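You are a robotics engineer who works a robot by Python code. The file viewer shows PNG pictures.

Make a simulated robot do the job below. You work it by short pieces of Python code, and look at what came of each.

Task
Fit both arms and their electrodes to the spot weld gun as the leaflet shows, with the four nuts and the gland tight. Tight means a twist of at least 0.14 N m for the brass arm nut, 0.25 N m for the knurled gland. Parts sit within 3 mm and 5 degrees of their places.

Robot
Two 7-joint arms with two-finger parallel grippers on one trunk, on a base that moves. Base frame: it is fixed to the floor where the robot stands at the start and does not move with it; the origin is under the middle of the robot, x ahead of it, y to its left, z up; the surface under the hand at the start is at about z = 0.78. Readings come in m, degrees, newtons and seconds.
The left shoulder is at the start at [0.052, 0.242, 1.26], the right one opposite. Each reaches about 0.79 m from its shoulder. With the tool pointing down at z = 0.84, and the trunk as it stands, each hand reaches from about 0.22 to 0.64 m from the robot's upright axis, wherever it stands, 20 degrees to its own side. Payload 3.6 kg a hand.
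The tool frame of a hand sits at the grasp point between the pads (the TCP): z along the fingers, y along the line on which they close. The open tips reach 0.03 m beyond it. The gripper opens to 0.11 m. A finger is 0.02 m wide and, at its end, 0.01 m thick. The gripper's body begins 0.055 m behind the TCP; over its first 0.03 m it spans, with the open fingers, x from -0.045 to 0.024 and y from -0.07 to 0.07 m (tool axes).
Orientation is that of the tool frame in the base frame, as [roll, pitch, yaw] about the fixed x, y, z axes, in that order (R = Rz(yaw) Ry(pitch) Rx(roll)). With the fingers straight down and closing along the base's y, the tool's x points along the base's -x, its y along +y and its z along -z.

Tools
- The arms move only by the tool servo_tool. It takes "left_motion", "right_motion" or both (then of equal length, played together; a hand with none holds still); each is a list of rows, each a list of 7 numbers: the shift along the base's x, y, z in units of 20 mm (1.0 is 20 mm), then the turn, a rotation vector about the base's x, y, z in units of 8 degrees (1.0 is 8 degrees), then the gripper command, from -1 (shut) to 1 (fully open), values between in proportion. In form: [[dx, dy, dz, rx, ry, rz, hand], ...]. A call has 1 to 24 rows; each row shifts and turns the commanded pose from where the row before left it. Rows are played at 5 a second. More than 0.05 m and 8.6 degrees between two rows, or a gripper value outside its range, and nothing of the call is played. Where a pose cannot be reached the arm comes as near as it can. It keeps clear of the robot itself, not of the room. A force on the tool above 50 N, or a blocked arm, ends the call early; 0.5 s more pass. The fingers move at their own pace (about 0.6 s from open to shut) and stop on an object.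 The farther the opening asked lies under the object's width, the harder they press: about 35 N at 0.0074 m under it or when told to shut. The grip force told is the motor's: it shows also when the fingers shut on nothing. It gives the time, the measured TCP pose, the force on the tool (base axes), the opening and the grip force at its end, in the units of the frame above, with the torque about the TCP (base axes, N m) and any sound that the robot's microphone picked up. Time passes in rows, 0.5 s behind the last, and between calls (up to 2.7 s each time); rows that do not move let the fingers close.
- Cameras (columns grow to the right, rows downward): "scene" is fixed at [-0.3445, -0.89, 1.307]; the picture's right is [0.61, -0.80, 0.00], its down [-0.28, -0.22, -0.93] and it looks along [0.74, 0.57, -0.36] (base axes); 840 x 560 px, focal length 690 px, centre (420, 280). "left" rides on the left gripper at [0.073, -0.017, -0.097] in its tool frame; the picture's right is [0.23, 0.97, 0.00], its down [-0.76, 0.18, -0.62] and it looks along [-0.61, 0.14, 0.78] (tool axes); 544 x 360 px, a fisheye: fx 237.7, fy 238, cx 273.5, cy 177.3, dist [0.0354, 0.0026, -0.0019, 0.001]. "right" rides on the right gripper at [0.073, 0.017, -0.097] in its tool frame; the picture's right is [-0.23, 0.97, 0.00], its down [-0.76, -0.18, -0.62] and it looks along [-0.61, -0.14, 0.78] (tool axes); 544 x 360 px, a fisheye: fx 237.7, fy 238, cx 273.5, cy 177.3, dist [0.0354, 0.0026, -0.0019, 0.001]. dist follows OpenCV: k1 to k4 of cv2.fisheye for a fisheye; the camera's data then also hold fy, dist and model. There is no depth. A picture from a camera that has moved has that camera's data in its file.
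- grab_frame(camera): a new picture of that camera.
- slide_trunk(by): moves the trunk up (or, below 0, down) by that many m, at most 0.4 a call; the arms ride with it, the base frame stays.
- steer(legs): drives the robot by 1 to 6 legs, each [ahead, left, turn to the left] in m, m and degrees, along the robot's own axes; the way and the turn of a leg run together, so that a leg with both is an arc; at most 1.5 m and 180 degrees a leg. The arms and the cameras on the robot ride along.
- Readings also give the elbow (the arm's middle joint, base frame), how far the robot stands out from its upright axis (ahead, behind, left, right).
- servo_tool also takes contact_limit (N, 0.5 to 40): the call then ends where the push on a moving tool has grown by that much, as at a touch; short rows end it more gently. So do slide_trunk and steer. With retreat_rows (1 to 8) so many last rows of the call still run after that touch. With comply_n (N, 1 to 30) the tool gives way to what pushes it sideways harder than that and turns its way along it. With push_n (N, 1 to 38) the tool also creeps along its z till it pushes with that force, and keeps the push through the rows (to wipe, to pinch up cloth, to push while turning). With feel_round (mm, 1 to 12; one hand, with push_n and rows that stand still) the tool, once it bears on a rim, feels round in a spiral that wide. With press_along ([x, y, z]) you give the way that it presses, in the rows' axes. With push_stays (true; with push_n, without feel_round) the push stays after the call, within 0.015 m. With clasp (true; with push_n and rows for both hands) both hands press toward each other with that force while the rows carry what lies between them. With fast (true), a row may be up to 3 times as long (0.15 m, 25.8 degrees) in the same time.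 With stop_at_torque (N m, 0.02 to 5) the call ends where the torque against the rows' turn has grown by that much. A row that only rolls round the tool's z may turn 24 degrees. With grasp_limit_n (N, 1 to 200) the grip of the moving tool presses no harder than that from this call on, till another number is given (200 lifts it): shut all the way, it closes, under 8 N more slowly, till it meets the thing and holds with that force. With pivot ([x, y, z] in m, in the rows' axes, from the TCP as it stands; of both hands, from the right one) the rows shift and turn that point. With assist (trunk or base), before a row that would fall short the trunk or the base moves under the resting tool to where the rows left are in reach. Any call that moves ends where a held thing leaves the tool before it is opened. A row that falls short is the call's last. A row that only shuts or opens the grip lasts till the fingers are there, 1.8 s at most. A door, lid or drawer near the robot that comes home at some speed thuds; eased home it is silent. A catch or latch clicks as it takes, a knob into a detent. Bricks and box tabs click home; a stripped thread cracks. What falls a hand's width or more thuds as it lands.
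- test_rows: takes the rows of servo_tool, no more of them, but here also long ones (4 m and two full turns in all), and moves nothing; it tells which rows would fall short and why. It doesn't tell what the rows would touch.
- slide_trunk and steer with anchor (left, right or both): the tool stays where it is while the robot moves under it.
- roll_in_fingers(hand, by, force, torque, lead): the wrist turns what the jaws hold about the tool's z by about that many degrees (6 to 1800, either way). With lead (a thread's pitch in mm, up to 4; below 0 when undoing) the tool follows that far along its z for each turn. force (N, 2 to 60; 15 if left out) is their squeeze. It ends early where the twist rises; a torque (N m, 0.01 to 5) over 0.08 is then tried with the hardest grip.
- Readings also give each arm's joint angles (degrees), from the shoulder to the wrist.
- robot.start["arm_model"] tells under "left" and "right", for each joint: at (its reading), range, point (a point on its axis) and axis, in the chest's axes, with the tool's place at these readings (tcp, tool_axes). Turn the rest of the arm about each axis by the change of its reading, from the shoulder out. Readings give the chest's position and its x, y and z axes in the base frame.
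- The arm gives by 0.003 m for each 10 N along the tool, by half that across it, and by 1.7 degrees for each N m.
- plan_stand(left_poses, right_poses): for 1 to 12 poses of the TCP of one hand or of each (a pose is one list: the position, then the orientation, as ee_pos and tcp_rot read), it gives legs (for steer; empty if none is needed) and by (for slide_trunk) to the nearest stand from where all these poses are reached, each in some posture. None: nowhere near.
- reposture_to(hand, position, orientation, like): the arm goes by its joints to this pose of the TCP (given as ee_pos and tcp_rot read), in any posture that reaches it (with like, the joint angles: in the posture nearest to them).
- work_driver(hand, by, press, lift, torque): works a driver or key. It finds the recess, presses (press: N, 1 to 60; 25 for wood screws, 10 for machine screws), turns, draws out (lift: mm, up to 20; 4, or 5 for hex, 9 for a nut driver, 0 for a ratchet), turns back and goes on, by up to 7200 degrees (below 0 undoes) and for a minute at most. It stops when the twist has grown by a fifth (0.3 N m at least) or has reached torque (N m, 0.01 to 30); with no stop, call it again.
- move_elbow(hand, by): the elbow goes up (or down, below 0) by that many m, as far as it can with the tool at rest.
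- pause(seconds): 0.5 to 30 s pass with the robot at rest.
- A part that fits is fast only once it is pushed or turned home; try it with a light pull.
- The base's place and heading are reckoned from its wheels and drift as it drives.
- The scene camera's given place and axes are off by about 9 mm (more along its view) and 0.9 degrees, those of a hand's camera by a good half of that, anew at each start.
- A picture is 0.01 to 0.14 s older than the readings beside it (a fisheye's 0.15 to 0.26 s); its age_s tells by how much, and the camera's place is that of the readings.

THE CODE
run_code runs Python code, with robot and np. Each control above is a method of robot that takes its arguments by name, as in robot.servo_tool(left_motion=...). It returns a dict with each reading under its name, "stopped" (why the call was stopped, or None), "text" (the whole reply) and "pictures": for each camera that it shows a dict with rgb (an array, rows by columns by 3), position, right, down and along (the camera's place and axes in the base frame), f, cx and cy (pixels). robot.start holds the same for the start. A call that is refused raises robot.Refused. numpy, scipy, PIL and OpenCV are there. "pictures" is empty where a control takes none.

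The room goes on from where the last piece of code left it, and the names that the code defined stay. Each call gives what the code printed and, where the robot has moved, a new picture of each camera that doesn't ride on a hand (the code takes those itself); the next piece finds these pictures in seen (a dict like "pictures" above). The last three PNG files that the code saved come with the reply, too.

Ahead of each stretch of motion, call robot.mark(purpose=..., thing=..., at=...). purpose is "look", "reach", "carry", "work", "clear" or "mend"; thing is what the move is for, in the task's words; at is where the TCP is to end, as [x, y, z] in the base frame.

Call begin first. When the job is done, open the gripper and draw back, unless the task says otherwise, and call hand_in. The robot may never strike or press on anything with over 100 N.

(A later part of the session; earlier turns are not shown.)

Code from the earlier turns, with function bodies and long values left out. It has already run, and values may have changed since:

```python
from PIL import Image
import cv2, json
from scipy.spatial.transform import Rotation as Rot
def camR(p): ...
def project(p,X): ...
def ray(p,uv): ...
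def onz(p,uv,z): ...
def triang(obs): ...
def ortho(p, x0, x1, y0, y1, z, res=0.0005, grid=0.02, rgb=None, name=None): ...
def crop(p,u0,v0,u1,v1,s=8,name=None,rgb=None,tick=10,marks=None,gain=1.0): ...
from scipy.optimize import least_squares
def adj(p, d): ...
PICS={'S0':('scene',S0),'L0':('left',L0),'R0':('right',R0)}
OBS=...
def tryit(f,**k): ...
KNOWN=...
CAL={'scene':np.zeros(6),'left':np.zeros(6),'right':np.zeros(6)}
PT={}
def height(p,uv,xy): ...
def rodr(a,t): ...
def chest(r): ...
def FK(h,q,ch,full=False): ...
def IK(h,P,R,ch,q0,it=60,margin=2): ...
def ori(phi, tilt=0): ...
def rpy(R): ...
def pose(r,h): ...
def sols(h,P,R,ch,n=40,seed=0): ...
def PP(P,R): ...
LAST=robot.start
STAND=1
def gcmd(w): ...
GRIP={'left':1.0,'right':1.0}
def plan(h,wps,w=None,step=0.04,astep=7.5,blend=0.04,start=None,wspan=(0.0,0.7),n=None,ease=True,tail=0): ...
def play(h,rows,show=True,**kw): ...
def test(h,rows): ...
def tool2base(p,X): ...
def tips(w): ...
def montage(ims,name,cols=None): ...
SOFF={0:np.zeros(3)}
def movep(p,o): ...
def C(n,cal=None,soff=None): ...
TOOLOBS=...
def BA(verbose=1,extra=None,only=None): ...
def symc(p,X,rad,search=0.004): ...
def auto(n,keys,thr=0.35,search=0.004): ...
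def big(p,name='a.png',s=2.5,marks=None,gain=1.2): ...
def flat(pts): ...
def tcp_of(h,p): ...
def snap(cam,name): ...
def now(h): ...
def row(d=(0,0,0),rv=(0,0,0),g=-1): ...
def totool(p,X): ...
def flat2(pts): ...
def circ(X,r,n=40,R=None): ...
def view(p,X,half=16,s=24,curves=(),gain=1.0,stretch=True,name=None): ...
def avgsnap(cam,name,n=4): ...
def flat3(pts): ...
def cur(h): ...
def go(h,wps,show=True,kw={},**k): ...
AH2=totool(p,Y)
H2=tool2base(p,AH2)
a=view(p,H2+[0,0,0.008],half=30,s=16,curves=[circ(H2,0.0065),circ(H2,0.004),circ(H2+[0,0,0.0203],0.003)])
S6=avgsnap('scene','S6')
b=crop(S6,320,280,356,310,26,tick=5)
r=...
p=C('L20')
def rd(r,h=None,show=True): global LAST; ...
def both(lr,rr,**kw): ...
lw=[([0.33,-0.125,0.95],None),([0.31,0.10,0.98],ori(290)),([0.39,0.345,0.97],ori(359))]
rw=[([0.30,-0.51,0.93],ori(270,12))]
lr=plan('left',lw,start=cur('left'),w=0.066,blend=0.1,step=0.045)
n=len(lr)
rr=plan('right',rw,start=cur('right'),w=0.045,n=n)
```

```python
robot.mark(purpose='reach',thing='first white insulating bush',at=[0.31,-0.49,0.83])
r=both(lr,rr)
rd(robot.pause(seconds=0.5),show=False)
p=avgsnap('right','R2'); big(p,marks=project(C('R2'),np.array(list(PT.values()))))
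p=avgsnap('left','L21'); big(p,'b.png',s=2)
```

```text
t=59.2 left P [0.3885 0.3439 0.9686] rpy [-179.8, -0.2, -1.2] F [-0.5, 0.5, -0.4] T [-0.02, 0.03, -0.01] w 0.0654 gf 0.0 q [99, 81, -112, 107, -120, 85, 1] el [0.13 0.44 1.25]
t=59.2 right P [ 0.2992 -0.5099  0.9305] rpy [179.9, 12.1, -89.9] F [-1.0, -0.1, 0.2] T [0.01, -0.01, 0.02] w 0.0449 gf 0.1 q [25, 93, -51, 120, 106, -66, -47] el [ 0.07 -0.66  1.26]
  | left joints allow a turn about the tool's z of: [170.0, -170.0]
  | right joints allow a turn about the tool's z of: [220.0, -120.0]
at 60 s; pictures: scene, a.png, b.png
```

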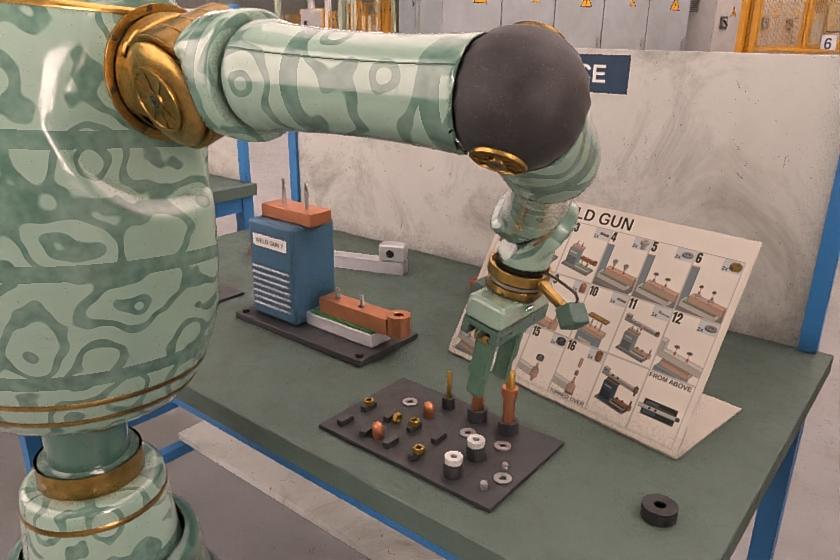

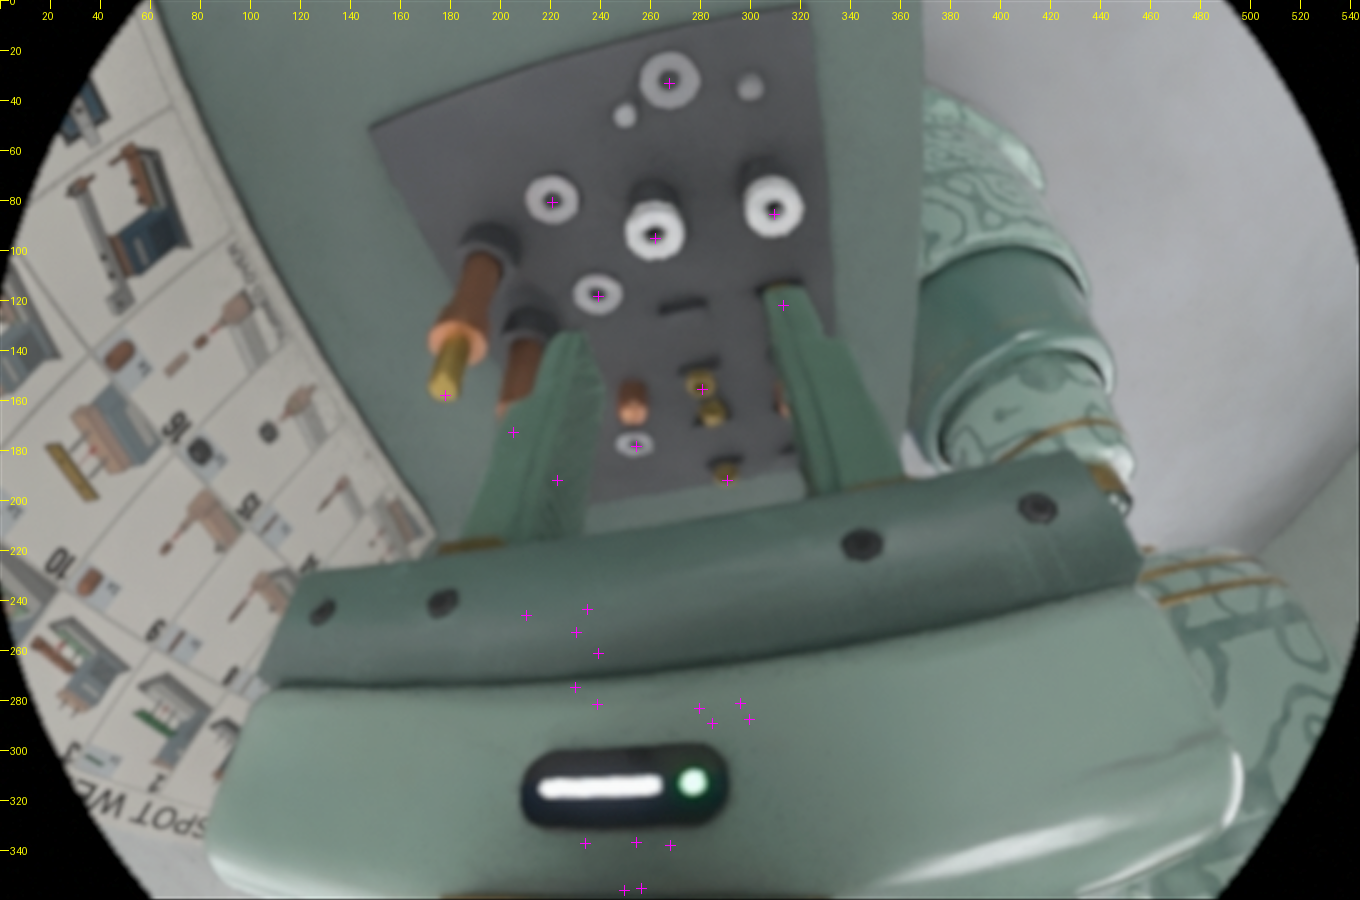

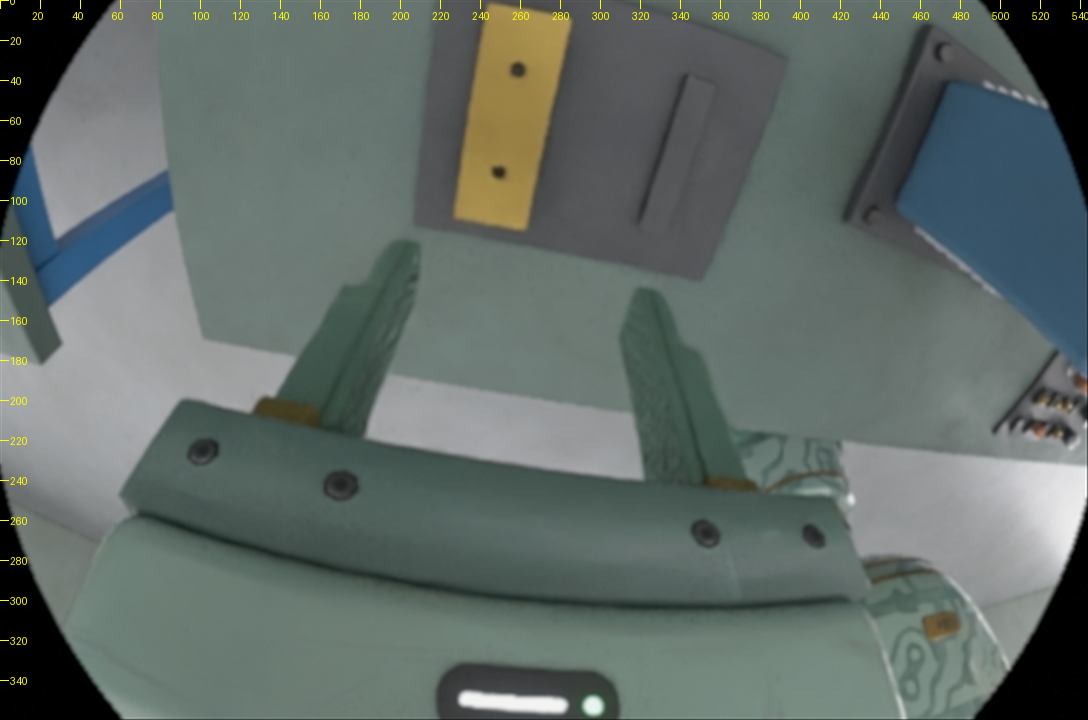

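```python
import inspect
def BA(verbose=1,extra=None,only=None,pn=0.0007):
    keys=[k for k in OBS if len(OBS[k])>=2]
    st=[s for s in range(STAND)]
    for s in st: SOFF.setdefault(s,np.zeros(3))
    hp=[n for n in PICS if PICS[n][0]!='scene' and any(n in OBS[k] for k in keys)]
    x0=np.concatenate([CAL['scene'],CAL['left'],CAL['right']]+[SOFF[s] for s in st]+[np.zeros(6)]*len(hp)+[PT[k] if k in PT else triang([(C(n),uv) for n,uv in OBS[k].items()])[0] for k in keys])
    o1=18+3*len(st); o2=o1+6*len(hp)
    byp={}
    for i,k in enumerate(keys):
        for n,uv in OBS[k].items(): byp.setdefault(n,[[],[]]); byp[n][0].append(i); byp[n][1].append(uv)
    def res(x,rep=False):
        cal={'scene':x[0:6],'left':x[6:12],'right':x[12:18]}; so={s:x[18+3*i:21+3*i] for i,s in enumerate(st)}
        pts=x[o2:].reshape(-1,3)
        r=[x[0:3]/[0.007,0.007,0.012],x[3:6]/0.012,x[6:9]/0.005,x[9:12]/0.007,x[12:15]/0.005,x[15:18]/0.007]
        r+=[so[s]/[0.005,0.005,0.01] for s in st]
        r.append((x[o1:o2].reshape(-1,6)/([pn]*3+[0.0018]*3)).ravel())
        E={}
        for n,(ii,uv) in byp.items():
            p=C(n,cal,so)
            if n in hp: j=hp.index(n); p=adj(p,x[o1+6*j:o1+6*j+6])
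            e=project(p,pts[ii])-np.array(uv); r.append(e.ravel()/0.4)
            if rep:
                for i,ee in zip(ii,e): E.setdefault(keys[i],[]).append(f'{n}({ee[0]:.1f},{ee[1]:.1f})')
        if rep:
            for i,k in enumerate(keys):
                if only is None or k in only: print(k,pts[i].round(4),' '.join(E[k]))
        for n,X,uv in KNOWN:
            o=so.get(0,np.zeros(3)); X=rodr(np.array([0,0,1.]),o[2])@X+[o[0],o[1],0]
            e=project(C(n,cal,so),X)-uv; r.append(e/1.5)
        for n,X,uv in TOOLOBS:
            c,p=PICS[n]; e=project(adj(p,cal[c]),tool2base(p,X))-uv; r.append(e/0.8)
            if rep and verbose>1: print('tool',n,e.round(1))
        if extra: r.append(np.array(extra(dict(zip(keys,pts)))))
        return np.concatenate(r)
    s=least_squares(res,x0,loss='soft_l1',f_scale=2,x_scale=0.001,max_nfev=12)
    x=s.x; CAL['scene'],CAL['left'],CAL['right']=x[0:6],x[6:12],x[12:18]
    for i,t in enumerate(st): SOFF[t]=x[18+3*i:21+3*i]
    for i,k in enumerate(keys): PT[k]=x[o2+3*i:o2+3*i+3]
    global PADJ
    PADJ={n:x[o1+6*j:o1+6*j+6] for j,n in enumerate(hp)}
    if verbose: res(x,True)
    for i,c in enumerate(CAL): print(c,(CAL[c][:3]*1000).round(1),np.degrees(CAL[c][3:]).round(2))
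    print('stand',{k:(v*1000).round(1).tolist() for k,v in SOFF.items()},'cost',round(s.cost,1),len(s.fun))
def CA(n): return adj(C(n),PADJ[n]) if n in PADJ else C(n)
auto('R2',['wA','wB','wC','wD','b1','b2'],search=0.003); auto('L21',['y1','y2'])
BA(2,extra=flat3,only=['wA','wB','wC','wD','b1','b2','y1','y2','s1','s2','nA','nB','nC','tube','shank','holder','gland'])
# leaflet plane from triangulated corners
S=C('S0'); A=onz(S,(448,351),0.781); B=onz(S,(677,459),0.781)
TL,_=triang([(S,(762,242)),(C('L1'),(15,148))]); print(A,B,TL)
ex=B-A; ey=TL-B; ey-=ex*(ey@ex)/(ex@ex); print(np.linalg.norm(ex),np.linalg.norm(ey))
def leaf(n,u0,u1,v0,v1,W=1500):
    p=C(n); Hh=int(W*(v1-v0)*np.linalg.norm(ey)/((u1-u0)*np.linalg.norm(ex)))
    uu,vv=np.meshgrid(np.linspace(u0,u1,W),np.linspace(v1,v0,Hh)); X=A+uu[...,None]*ex+vv[...,None]*ey
    uv=project(p,X).astype(np.float32); return Image.fromarray(cv2.remap(p['rgb'],uv[...,0],uv[...,1],cv2.INTER_CUBIC))
leaf('R2',0,0.9,0,0.95).save('a.png')
ortho(CA('R2'),0.23,0.41,-0.57,-0.28,0.786,res=0.0002,grid=0.01,name='b.png')
```

```text
R2 wA [253.8 177.7] q 0.1 d mm [ 0.6 -2. ] 
R2 wB [238.8 117.7] q 0.02 d mm [ 0.3 -1.7] 
R2 wC [220.7  80.1] q 0.02 d mm [ 0.1 -1.1] 
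R2 wD [267.6  32.1] q 0.02 d mm [-0.2 -1.2] 
R2 b1 [261.6  93.6] q 0.03 d mm [ 0.2 -2.5] 
R2 b2 [309.4  83.5] q 0.04 d mm [ 0.1 -2.6] 
L21 y1 [249.3  86. ] q 0.01 d mm [-2.5  0.1] 
L21 y2 [258.8  34.8] q 0.01 d mm [-3.1  0.4] 
y2 [0.4402 0.3629 0.7984] S0(-0.7,0.2) L0(-0.2,0.1) L1(0.3,-0.0) L2(-0.0,0.1) L3(-0.1,0.3) L21(0.2,-0.4)
wA [ 0.3605 -0.3342  0.7848] S0(0.2,-0.0) L0(0.1,0.1) R0(-0.1,-0.1) L1(0.1,0.1) R1(0.0,-0.1) R2(0.2,-0.0)
wB [ 0.3468 -0.4464  0.7848] S0(0.1,-0.1) L0(0.2,0.0) R0(0.1,-0.0) R1(-0.1,0.0) R2(0.1,-0.1)
wC [ 0.35   -0.4996  0.7848] S0(-0.1,-0.2) L0(0.2,0.0) R0(-0.3,-0.0) L1(0.5,0.1) R1(-0.0,-0.0) R2(-0.1,-0.2)
wD [ 0.2903 -0.5369  0.7848] S0(-0.3,-0.3) R0(-0.2,-0.3) R1(-0.0,0.0) R2(-0.2,-0.2)
b1 [ 0.3097 -0.4838  0.8079] S0(0.0,0.2) R0(-0.1,0.0) R1(-0.2,0.2) R2(0.1,0.3)
b2 [ 0.2617 -0.4835  0.8073] S0(0.2,0.3) R0(-0.2,-0.1) R1(-0.1,0.1) R2(0.0,0.4)
nA [ 0.3106 -0.2982  0.796 ] S0(0.2,0.0) R0(0.4,0.0) R1(-0.2,-0.3)
nB [ 0.3102 -0.3828  0.7963] S0(-0.0,0.0) R0(-0.0,0.1)
nC [ 0.2626 -0.4279  0.7964] S0(0.2,0.0) R0(-0.1,-0.3) R1(0.3,0.0)
tube [ 0.3874 -0.3841  0.8398] S0(0.0,0.1) L0(-0.2,0.0) R0(0.2,-0.0)
shank [ 0.3869 -0.4342  0.8495] S0(-0.1,0.1) L0(-0.3,-0.0) R0(0.2,0.1)
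holder [ 0.3864 -0.4842  0.8742] S0(-0.2,0.1) L0(-0.0,-0.1) R0(-0.2,0.5)
gland [ 0.3538 -0.7074  0.7924] S0(-0.1,0.1) R0(-0.1,0.2)
y1 [0.3804 0.3633 0.7985] L0(-0.2,0.0) L1(0.4,0.3) L2(-0.0,0.1) L3(-0.0,-0.4) L21(-0.1,0.2)
s2 [ 0.4773 -0.1299  0.8663] S0(0.1,0.6) L1(-0.3,-1.0) L5(-0.1,1.2) L9(-0.0,0.0)
s1 [ 0.4781 -0.0699  0.8663] S0(-0.1,0.0) L1(0.0,-0.3)
tool L1 [0.5 0.1]
tool L1 [0.8 0.1]
tool L1 [0.8 0.3]
tool L1 [-0.1 -0.4]
tool R1 [ 0.4 -0.4]
tool R1 [ 0.4 -0.8]
tool R1 [-0.7  0.6]
tool R1 [-0.2 -0.5]
scene [9.  6.8 6.8] [ 0.93 -0.71 -1.15]
left [ 7.5 -1.   1.7] [-0.04 -0.28  0.19]
right [-0.2  4.6 -3.8] [-0.13  0.19  0.  ]
stand {0: [0.4, 1.3, -0.4]} cost 70.2 358
[ 0.53961953 -0.27258516  0.781     ] [ 0.47222811 -0.68891005  0.781     ] [ 0.62788283 -0.70954135  1.04148084]
0.4217440215802823 0.30411183423374916
at 60 s; pictures: a.png, b.png
```

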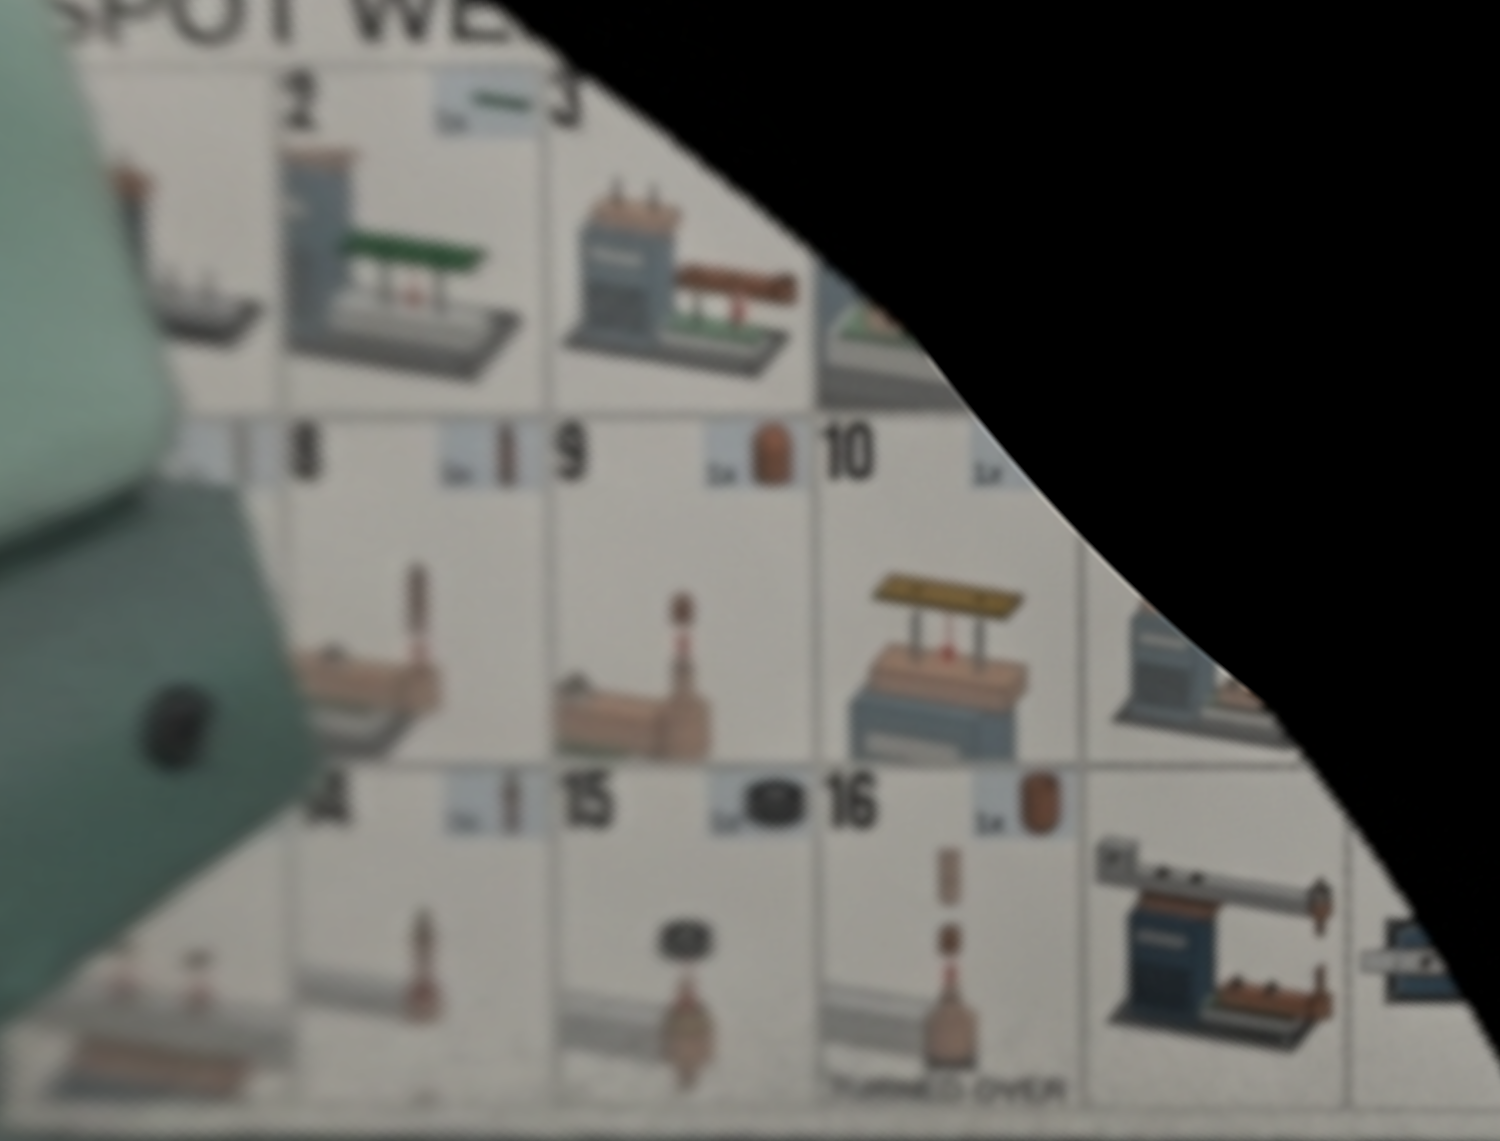

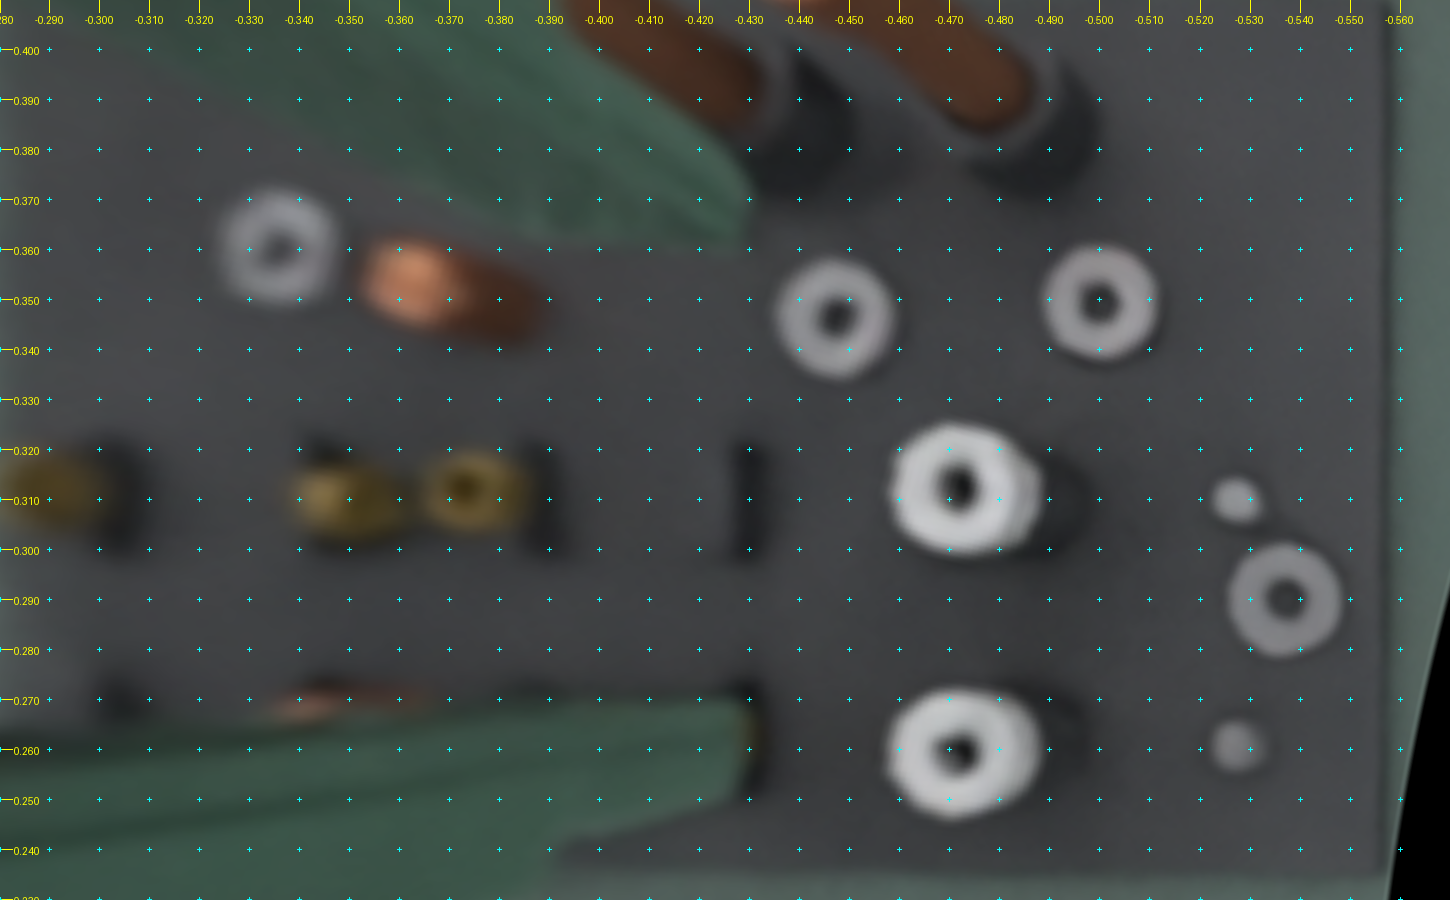

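```python
def at(X,R,loc=(0,0,0.03)): return np.array(X,float)-R@np.array(loc,float)
def settle(h,name,t=0.5):
    rd(robot.pause(seconds=t),show=False); avgsnap(h,name); return C(name)
Rb=ori(270,12); G=at([0.3097,-0.4838,0.8035],Rb)
r=go('right',[(G+[0,0,0.035],Rb),(G,None)],w=0.036,step=0.02,blend=0.02,tail=2)
p=avgsnap('right','R3'); print(p['tcp'][0].round(4),G.round(4))
auto('R3',['wC','wD','wB','b1','b2'],search=0.003)
big(p,marks=project(C('R3'),np.array([PT[k] for k in('b1','b2','wB','wC','wD')])))
S7=snap('scene','S7'); crop(S7,430,390,530,490,10,'b.png')
```

```text
t=61.7 right P [ 0.3098 -0.4895  0.8333] rpy [-179.9, 12.0, -89.8] F [-0.1, 0.5, -0.1] T [0.0, -0.02, 0.01] w 0.0366 gf 0.0 q [21, 77, -54, 109, 92, -63, -46] el [ 0.09 -0.64  1.17]
  | right joints allow a turn about the tool's z of: [210.0, -120.0]
[ 0.3099 -0.4905  0.832 ] [ 0.3097 -0.49    0.8328]
R3 wC [209.  115.7] q 0.03 d mm [ 0.1 -0.2] 
R3 wD [284.5  41.4] q 0.02 d mm [-0.1 -0.2] 
R3 wB [238.3 165.8] q 0.77 d mm [0.2 0.3] REJ
R3 b1 [273.3 141.8] q 0.05 d mm [-0.1 -1. ] 
R3 b2 [349.2 128. ] q 0.05 d mm [-0.2 -0.6]
at 62 s; pictures: scene, a.png, b.png
```

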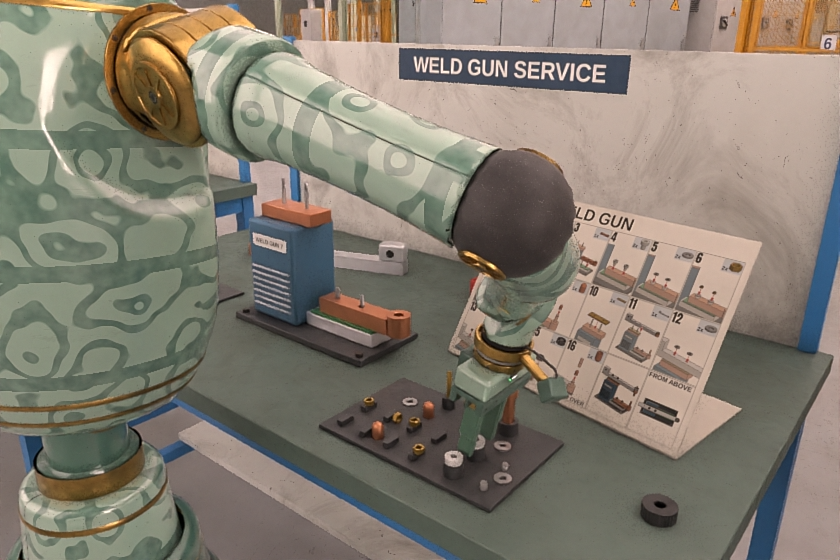

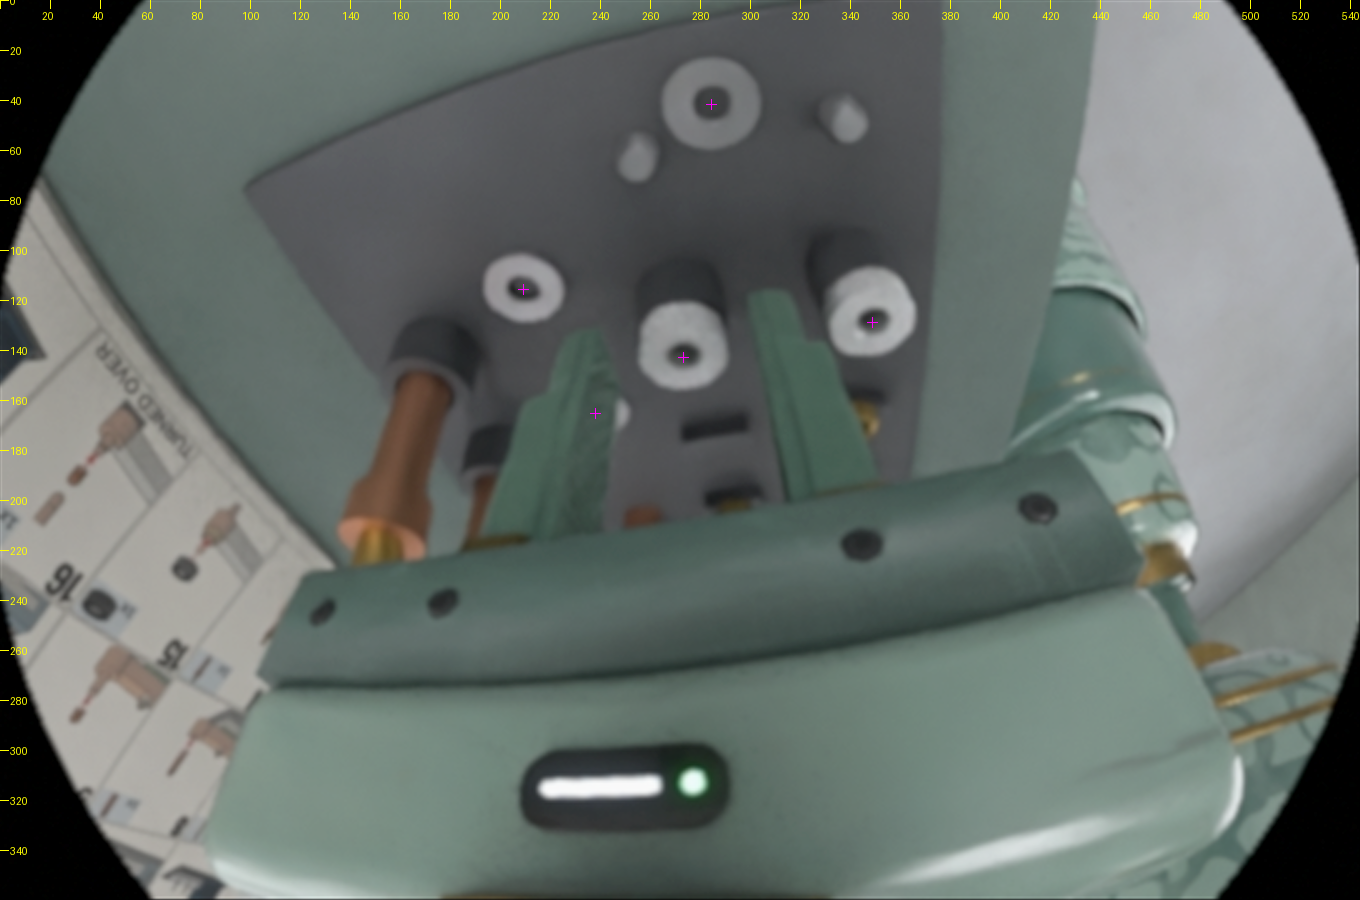

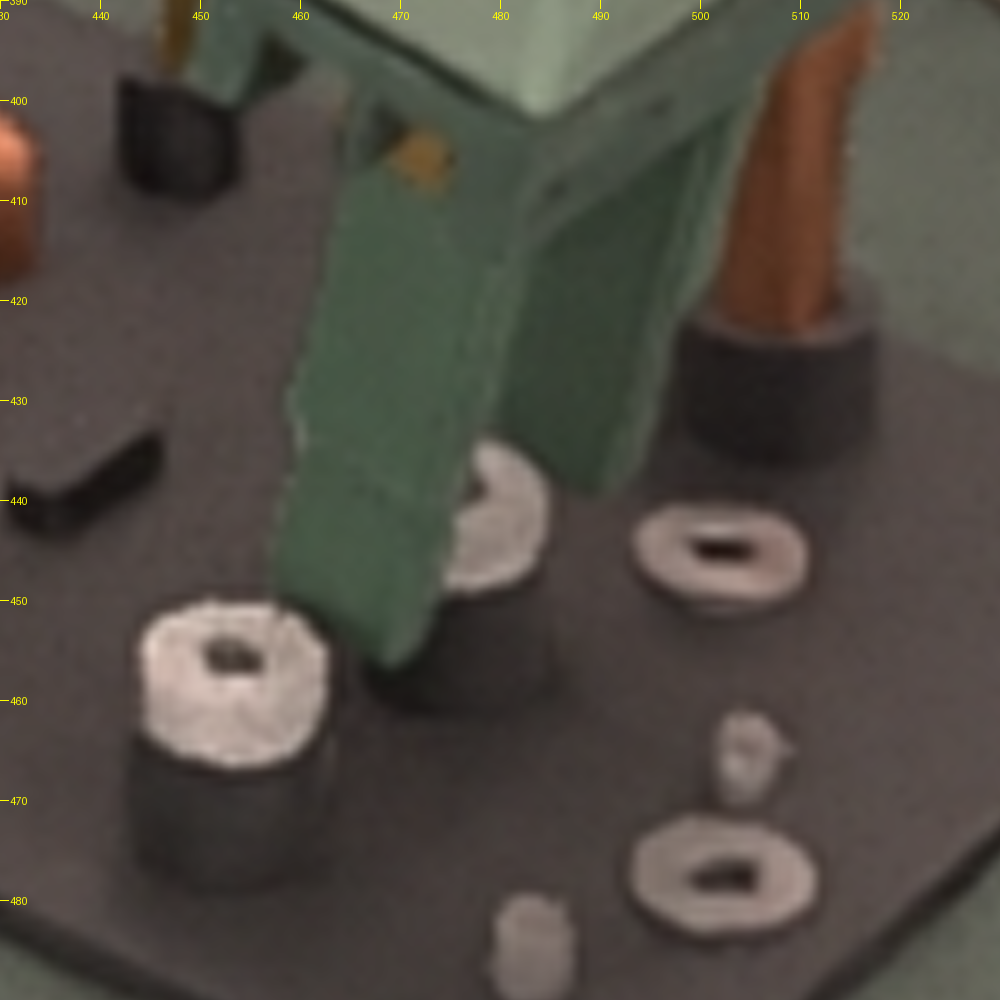

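```python
for n in('R2','R3'):
    for k in('b1','b2'): OBS[k].pop(n,None)
r=play('right',[row((0,0,-0.001),g=gcmd(0.028)),row(g=-1),row(g=-1),row(g=-1)],grasp_limit_n=20)
p=settle('right','R4'); print(p['tcp'][0].round(4),rpy(p['tcp'][1]).round(2))
B=np.array([0.3099,-0.4838,0.809])
a=view(p,B-[0,0,0.006],half=36,s=13,curves=[circ(B,0.0115),circ(B-[0,0,0.008],0.0115),circ(B,0.0043),circ(B-[0,0,0.026],0.0115)])
B2=np.array([0.2617,-0.4835,0.809])
b=view(p,B2-[0,0,0.006],half=36,s=13,curves=[circ(B2,0.0115),circ(B2-[0,0,0.008],0.0115),circ(B2,0.0043),circ(B2-[0,0,0.026],0.0115)])
montage([a,b],'a.png')
auto('R4',['wC','wD'])
```

```text
t=63.2 right P [ 0.3097 -0.489   0.8326] rpy [180.0, 12.0, -89.8] F [-3.0, 1.4, 0.2] T [-0.04, 0.1, 0.03] w 0.0245 gf 18.1 q [21, 77, -54, 109, 92, -63, -46] el [ 0.09 -0.64  1.17]
  | right joints allow a turn about the tool's z of: [210.0, -120.0]
[ 0.3095 -0.491   0.8313] [179.99  11.82 -89.99]
R4 wC [208.1 116.8] q 0.02 d mm [ 0.1 -0.7] 
R4 wD [283.3  42.2] q 0.03 d mm [ 0.1 -0.7]
at 64 s; pictures: scene, a.png
```

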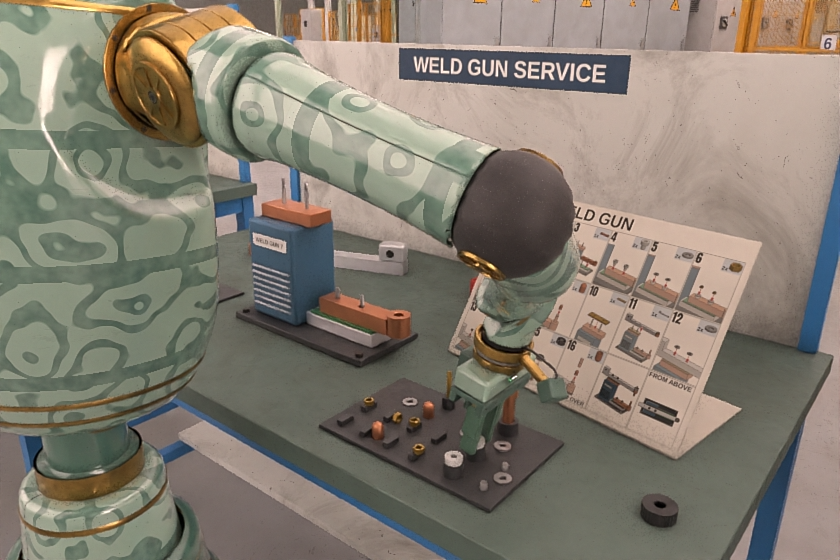

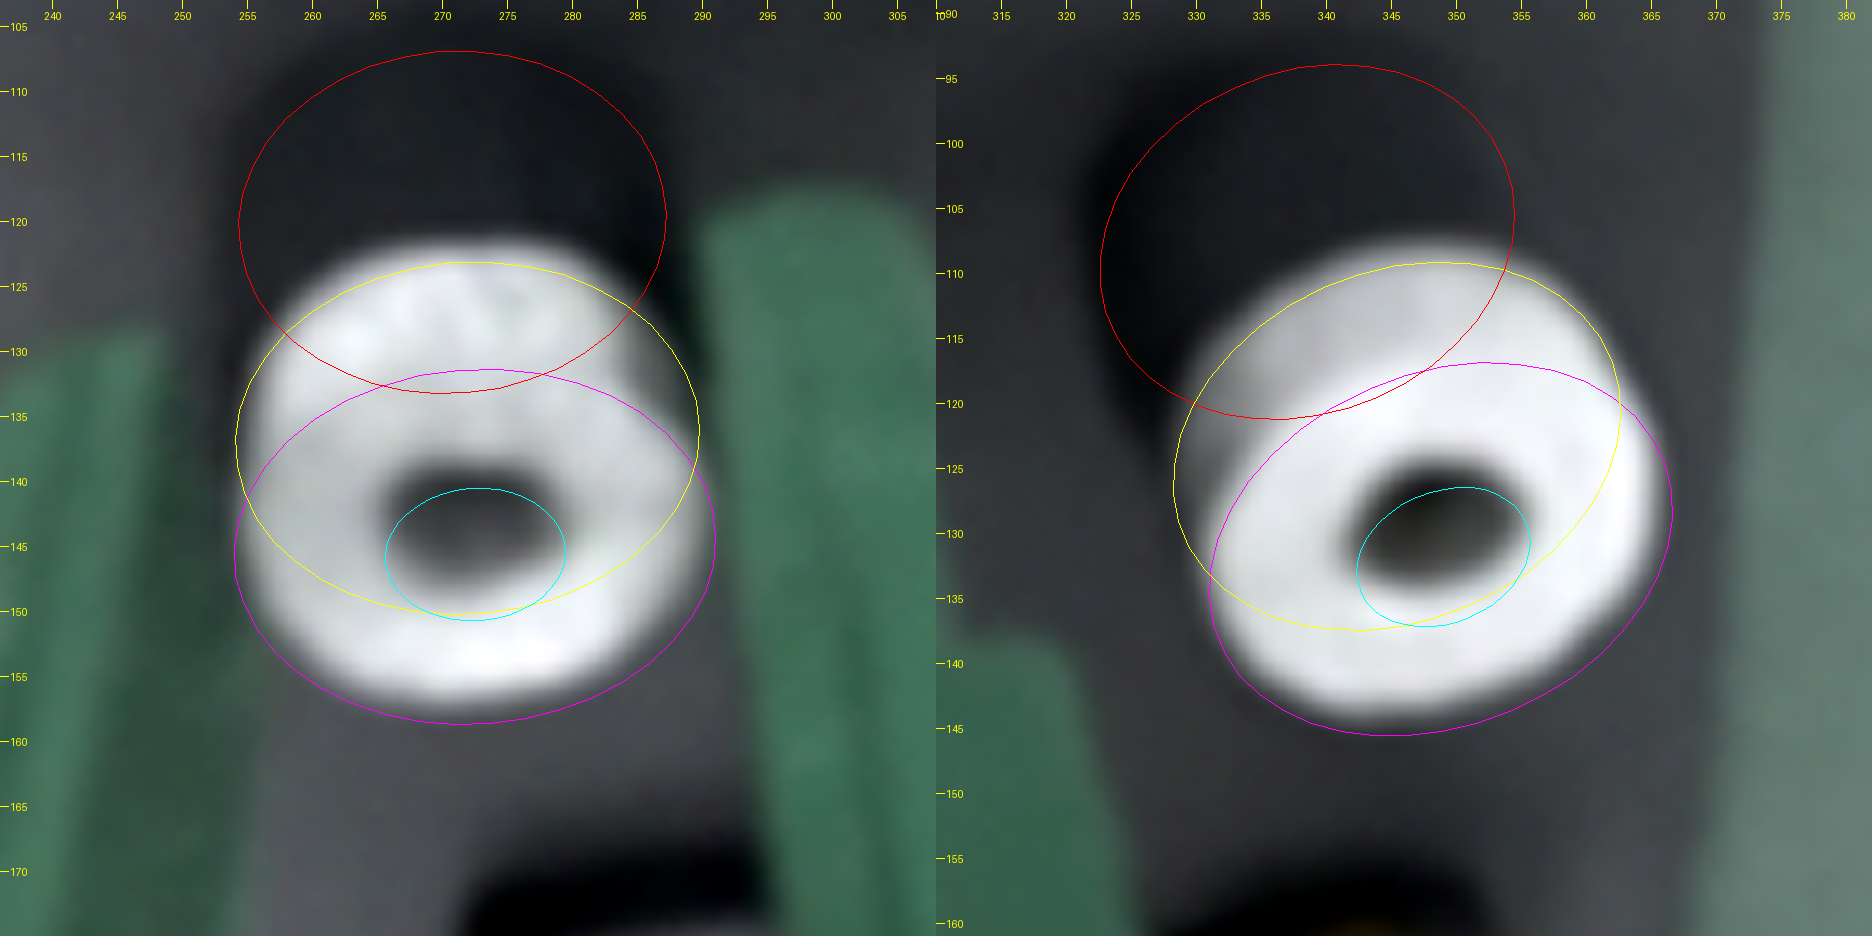

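```python
r=play('right',[row(g=gcmd(0.029)),row((-0.0003,-0.0003,0.0025),g=gcmd(0.029)),row(g=gcmd(0.029)),row(g=-1),row(g=-1),row(g=-1)],grasp_limit_n=20)
p=settle('right','R4'); print(p['tcp'][0].round(4),rpy(p['tcp'][1]).round(2), LAST['right_grip_width'],LAST['right_force'])
B=np.array([0.3099,-0.4843,0.808])
a=view(p,B-[0,0,0.006],half=36,s=13,curves=[circ(B,0.011),circ(B-[0,0,0.008],0.011),circ(B,0.0043)],name='a.png')
auto('R4',['wC','wD'])
```

```text
t=66.3 right P [ 0.3107 -0.4905  0.8359] rpy [179.8, 12.0, -90.0] F [-1.6, 0.5, 1.4] T [-0.02, 0.05, 0.01] w 0.0209 gf 17.3 q [22, 78, -54, 109, 93, -64, -46] el [ 0.09 -0.64  1.17]
  | right joints allow a turn about the tool's z of: [210.0, -120.0]
[ 0.31   -0.4905  0.8358] [179.88  11.99 -90.12] 0.0209 [-1.5, -0.2, 1.4]
R4 wC [209.6 115. ] q 0.03 d mm [0.8 1.5] 
R4 wD [284.1  41.2] q 0.02 d mm [-0.1  1. ]
at 67 s; pictures: scene, a.png
```

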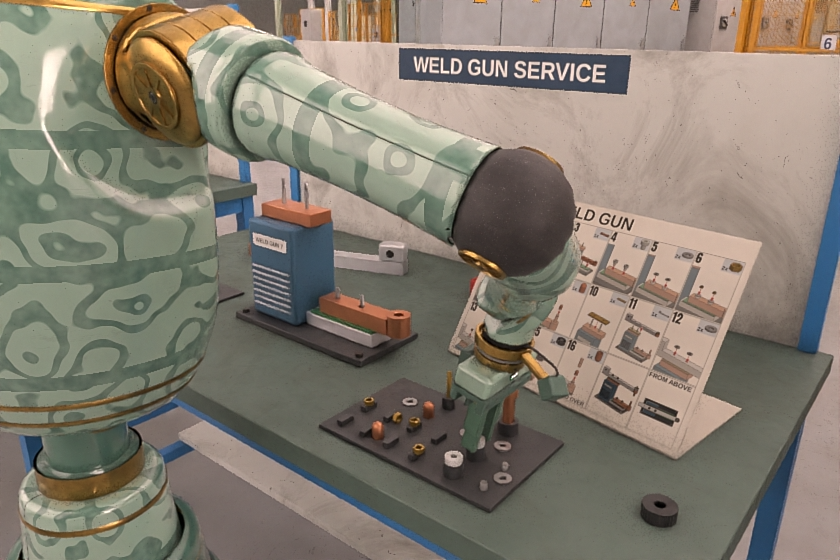

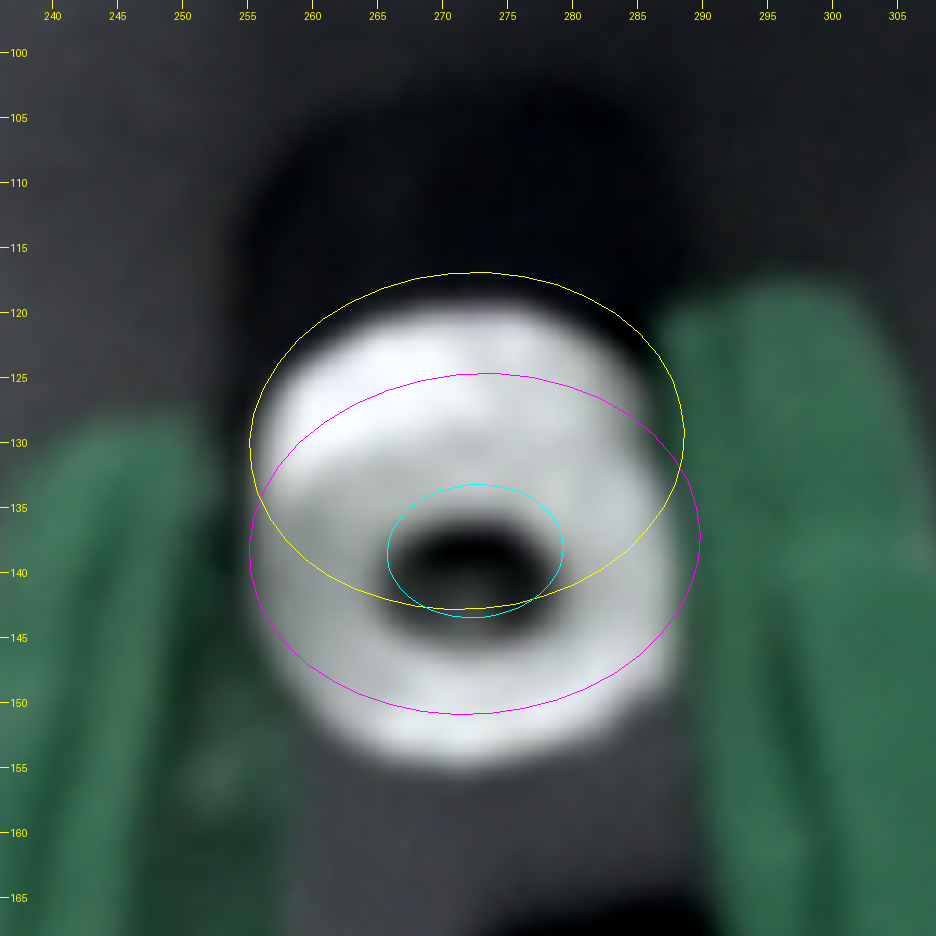

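```python
robot.mark(purpose='carry',thing='first white insulating bush',at=[0.478,-0.076,0.881])
P0,_=cur('right')
Rb=ori(269.4,12)
r=go('right',[(P0+[0,0,0.07],None),([0.40,-0.30,0.95],Rb),([0.478,-0.12,0.94],None),([0.4781,-0.0765,0.926],None)],step=0.04,blend=0.04,tail=2)
p=settle('right','R5'); print(p['tcp'][0].round(4),rpy(p['tcp'][1]).round(2), LAST['right_ee_pos'],LAST['right_grip_width'])
m=project(p,np.array([PT['s1'],PT['s2']]))
a=crop(p,225,20,325,180,6,marks=m)
S8=avgsnap('scene','S8'); b=crop(S8,300,215,400,315,9.6)
montage([a,b],'a.png')
```

```text
t=70.4 right P [ 0.4773 -0.078   0.9236] rpy [-179.8, 12.2, -90.5] F [-0.5, -0.5, -0.4] T [0.01, 0.0, -0.01] w 0.0209 gf 17.7 q [61, 7, -68, 78, 92, -104, 4] el [ 0.32 -0.36  1.09]
  | right joints allow a turn about the tool's z of: [170.0, -170.0]
[ 0.4772 -0.0776  0.9231] [-179.81   12.21  -90.52] [0.4773, -0.0781, 0.9236] 0.0209
at 71 s; pictures: scene, a.png
```

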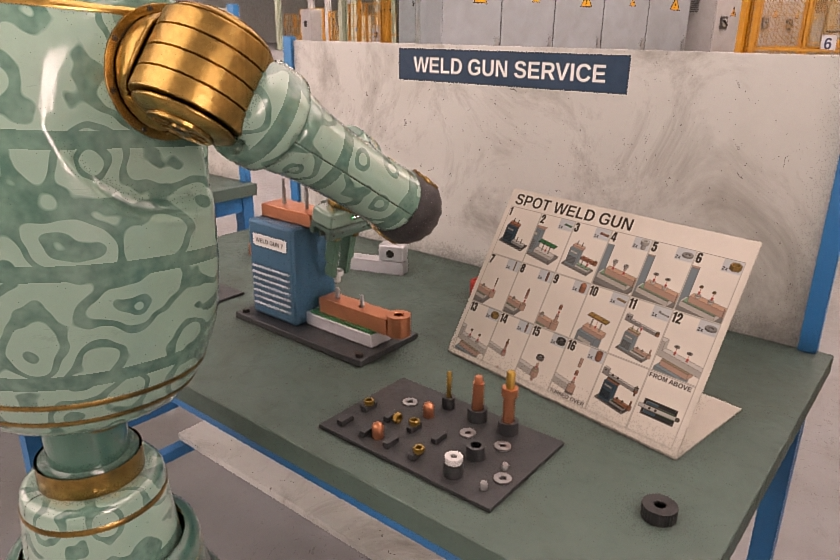

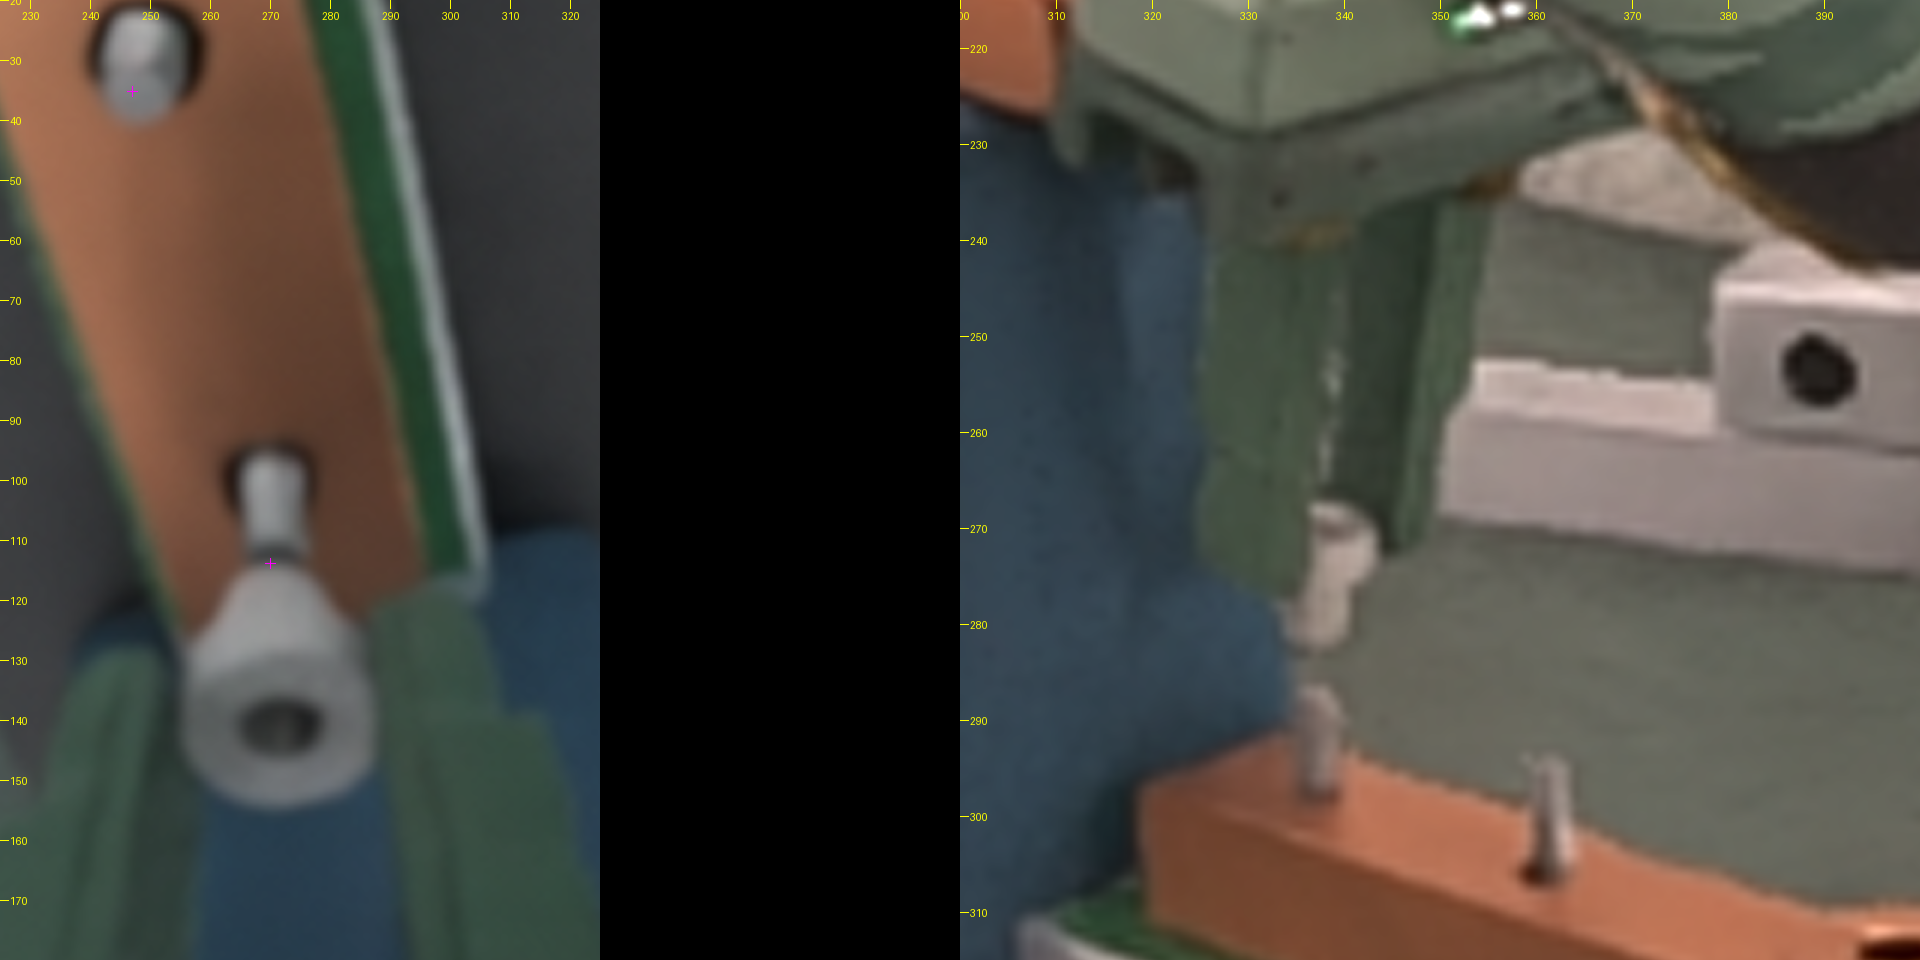

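```python
def bush(T,ax=(0,0,1),L=0.022):
    ax=np.array(ax,float); ax/=np.linalg.norm(ax); R=Rot.align_vectors([ax],[[0,0,1]])[0].as_matrix(); T=np.array(T)
    return [circ(T,0.011,R=R),circ(T-ax*0.008,0.011,R=R),circ(T,0.0043,R=R),circ(T-ax*L,0.006,R=R)]
p=C('R5'); S=C('S8')
T,e=triang([(p,(271.6,141.0)),(S,(337.8,269.6))]); print(T,e,totool(p,T))
cs=bush(T)+[circ(PT['s1'],0.003),circ(PT['s1']*[1,1,0]+[0,0,0.8455],0.0065)]
a=view(p,T-[0,0,0.018],half=34,s=14,curves=cs); b=view(S,T-[0,0,0.022],half=19,s=25,curves=cs)
montage([a,b],'a.png')
```

```text
[ 0.47756201 -0.0738332   0.90023848] [array([-0.12, -0.12]), array([-0.05, -0.03])] [ 0.00118395 -0.00029572  0.02309353]
at 71 s; pictures: a.png
```

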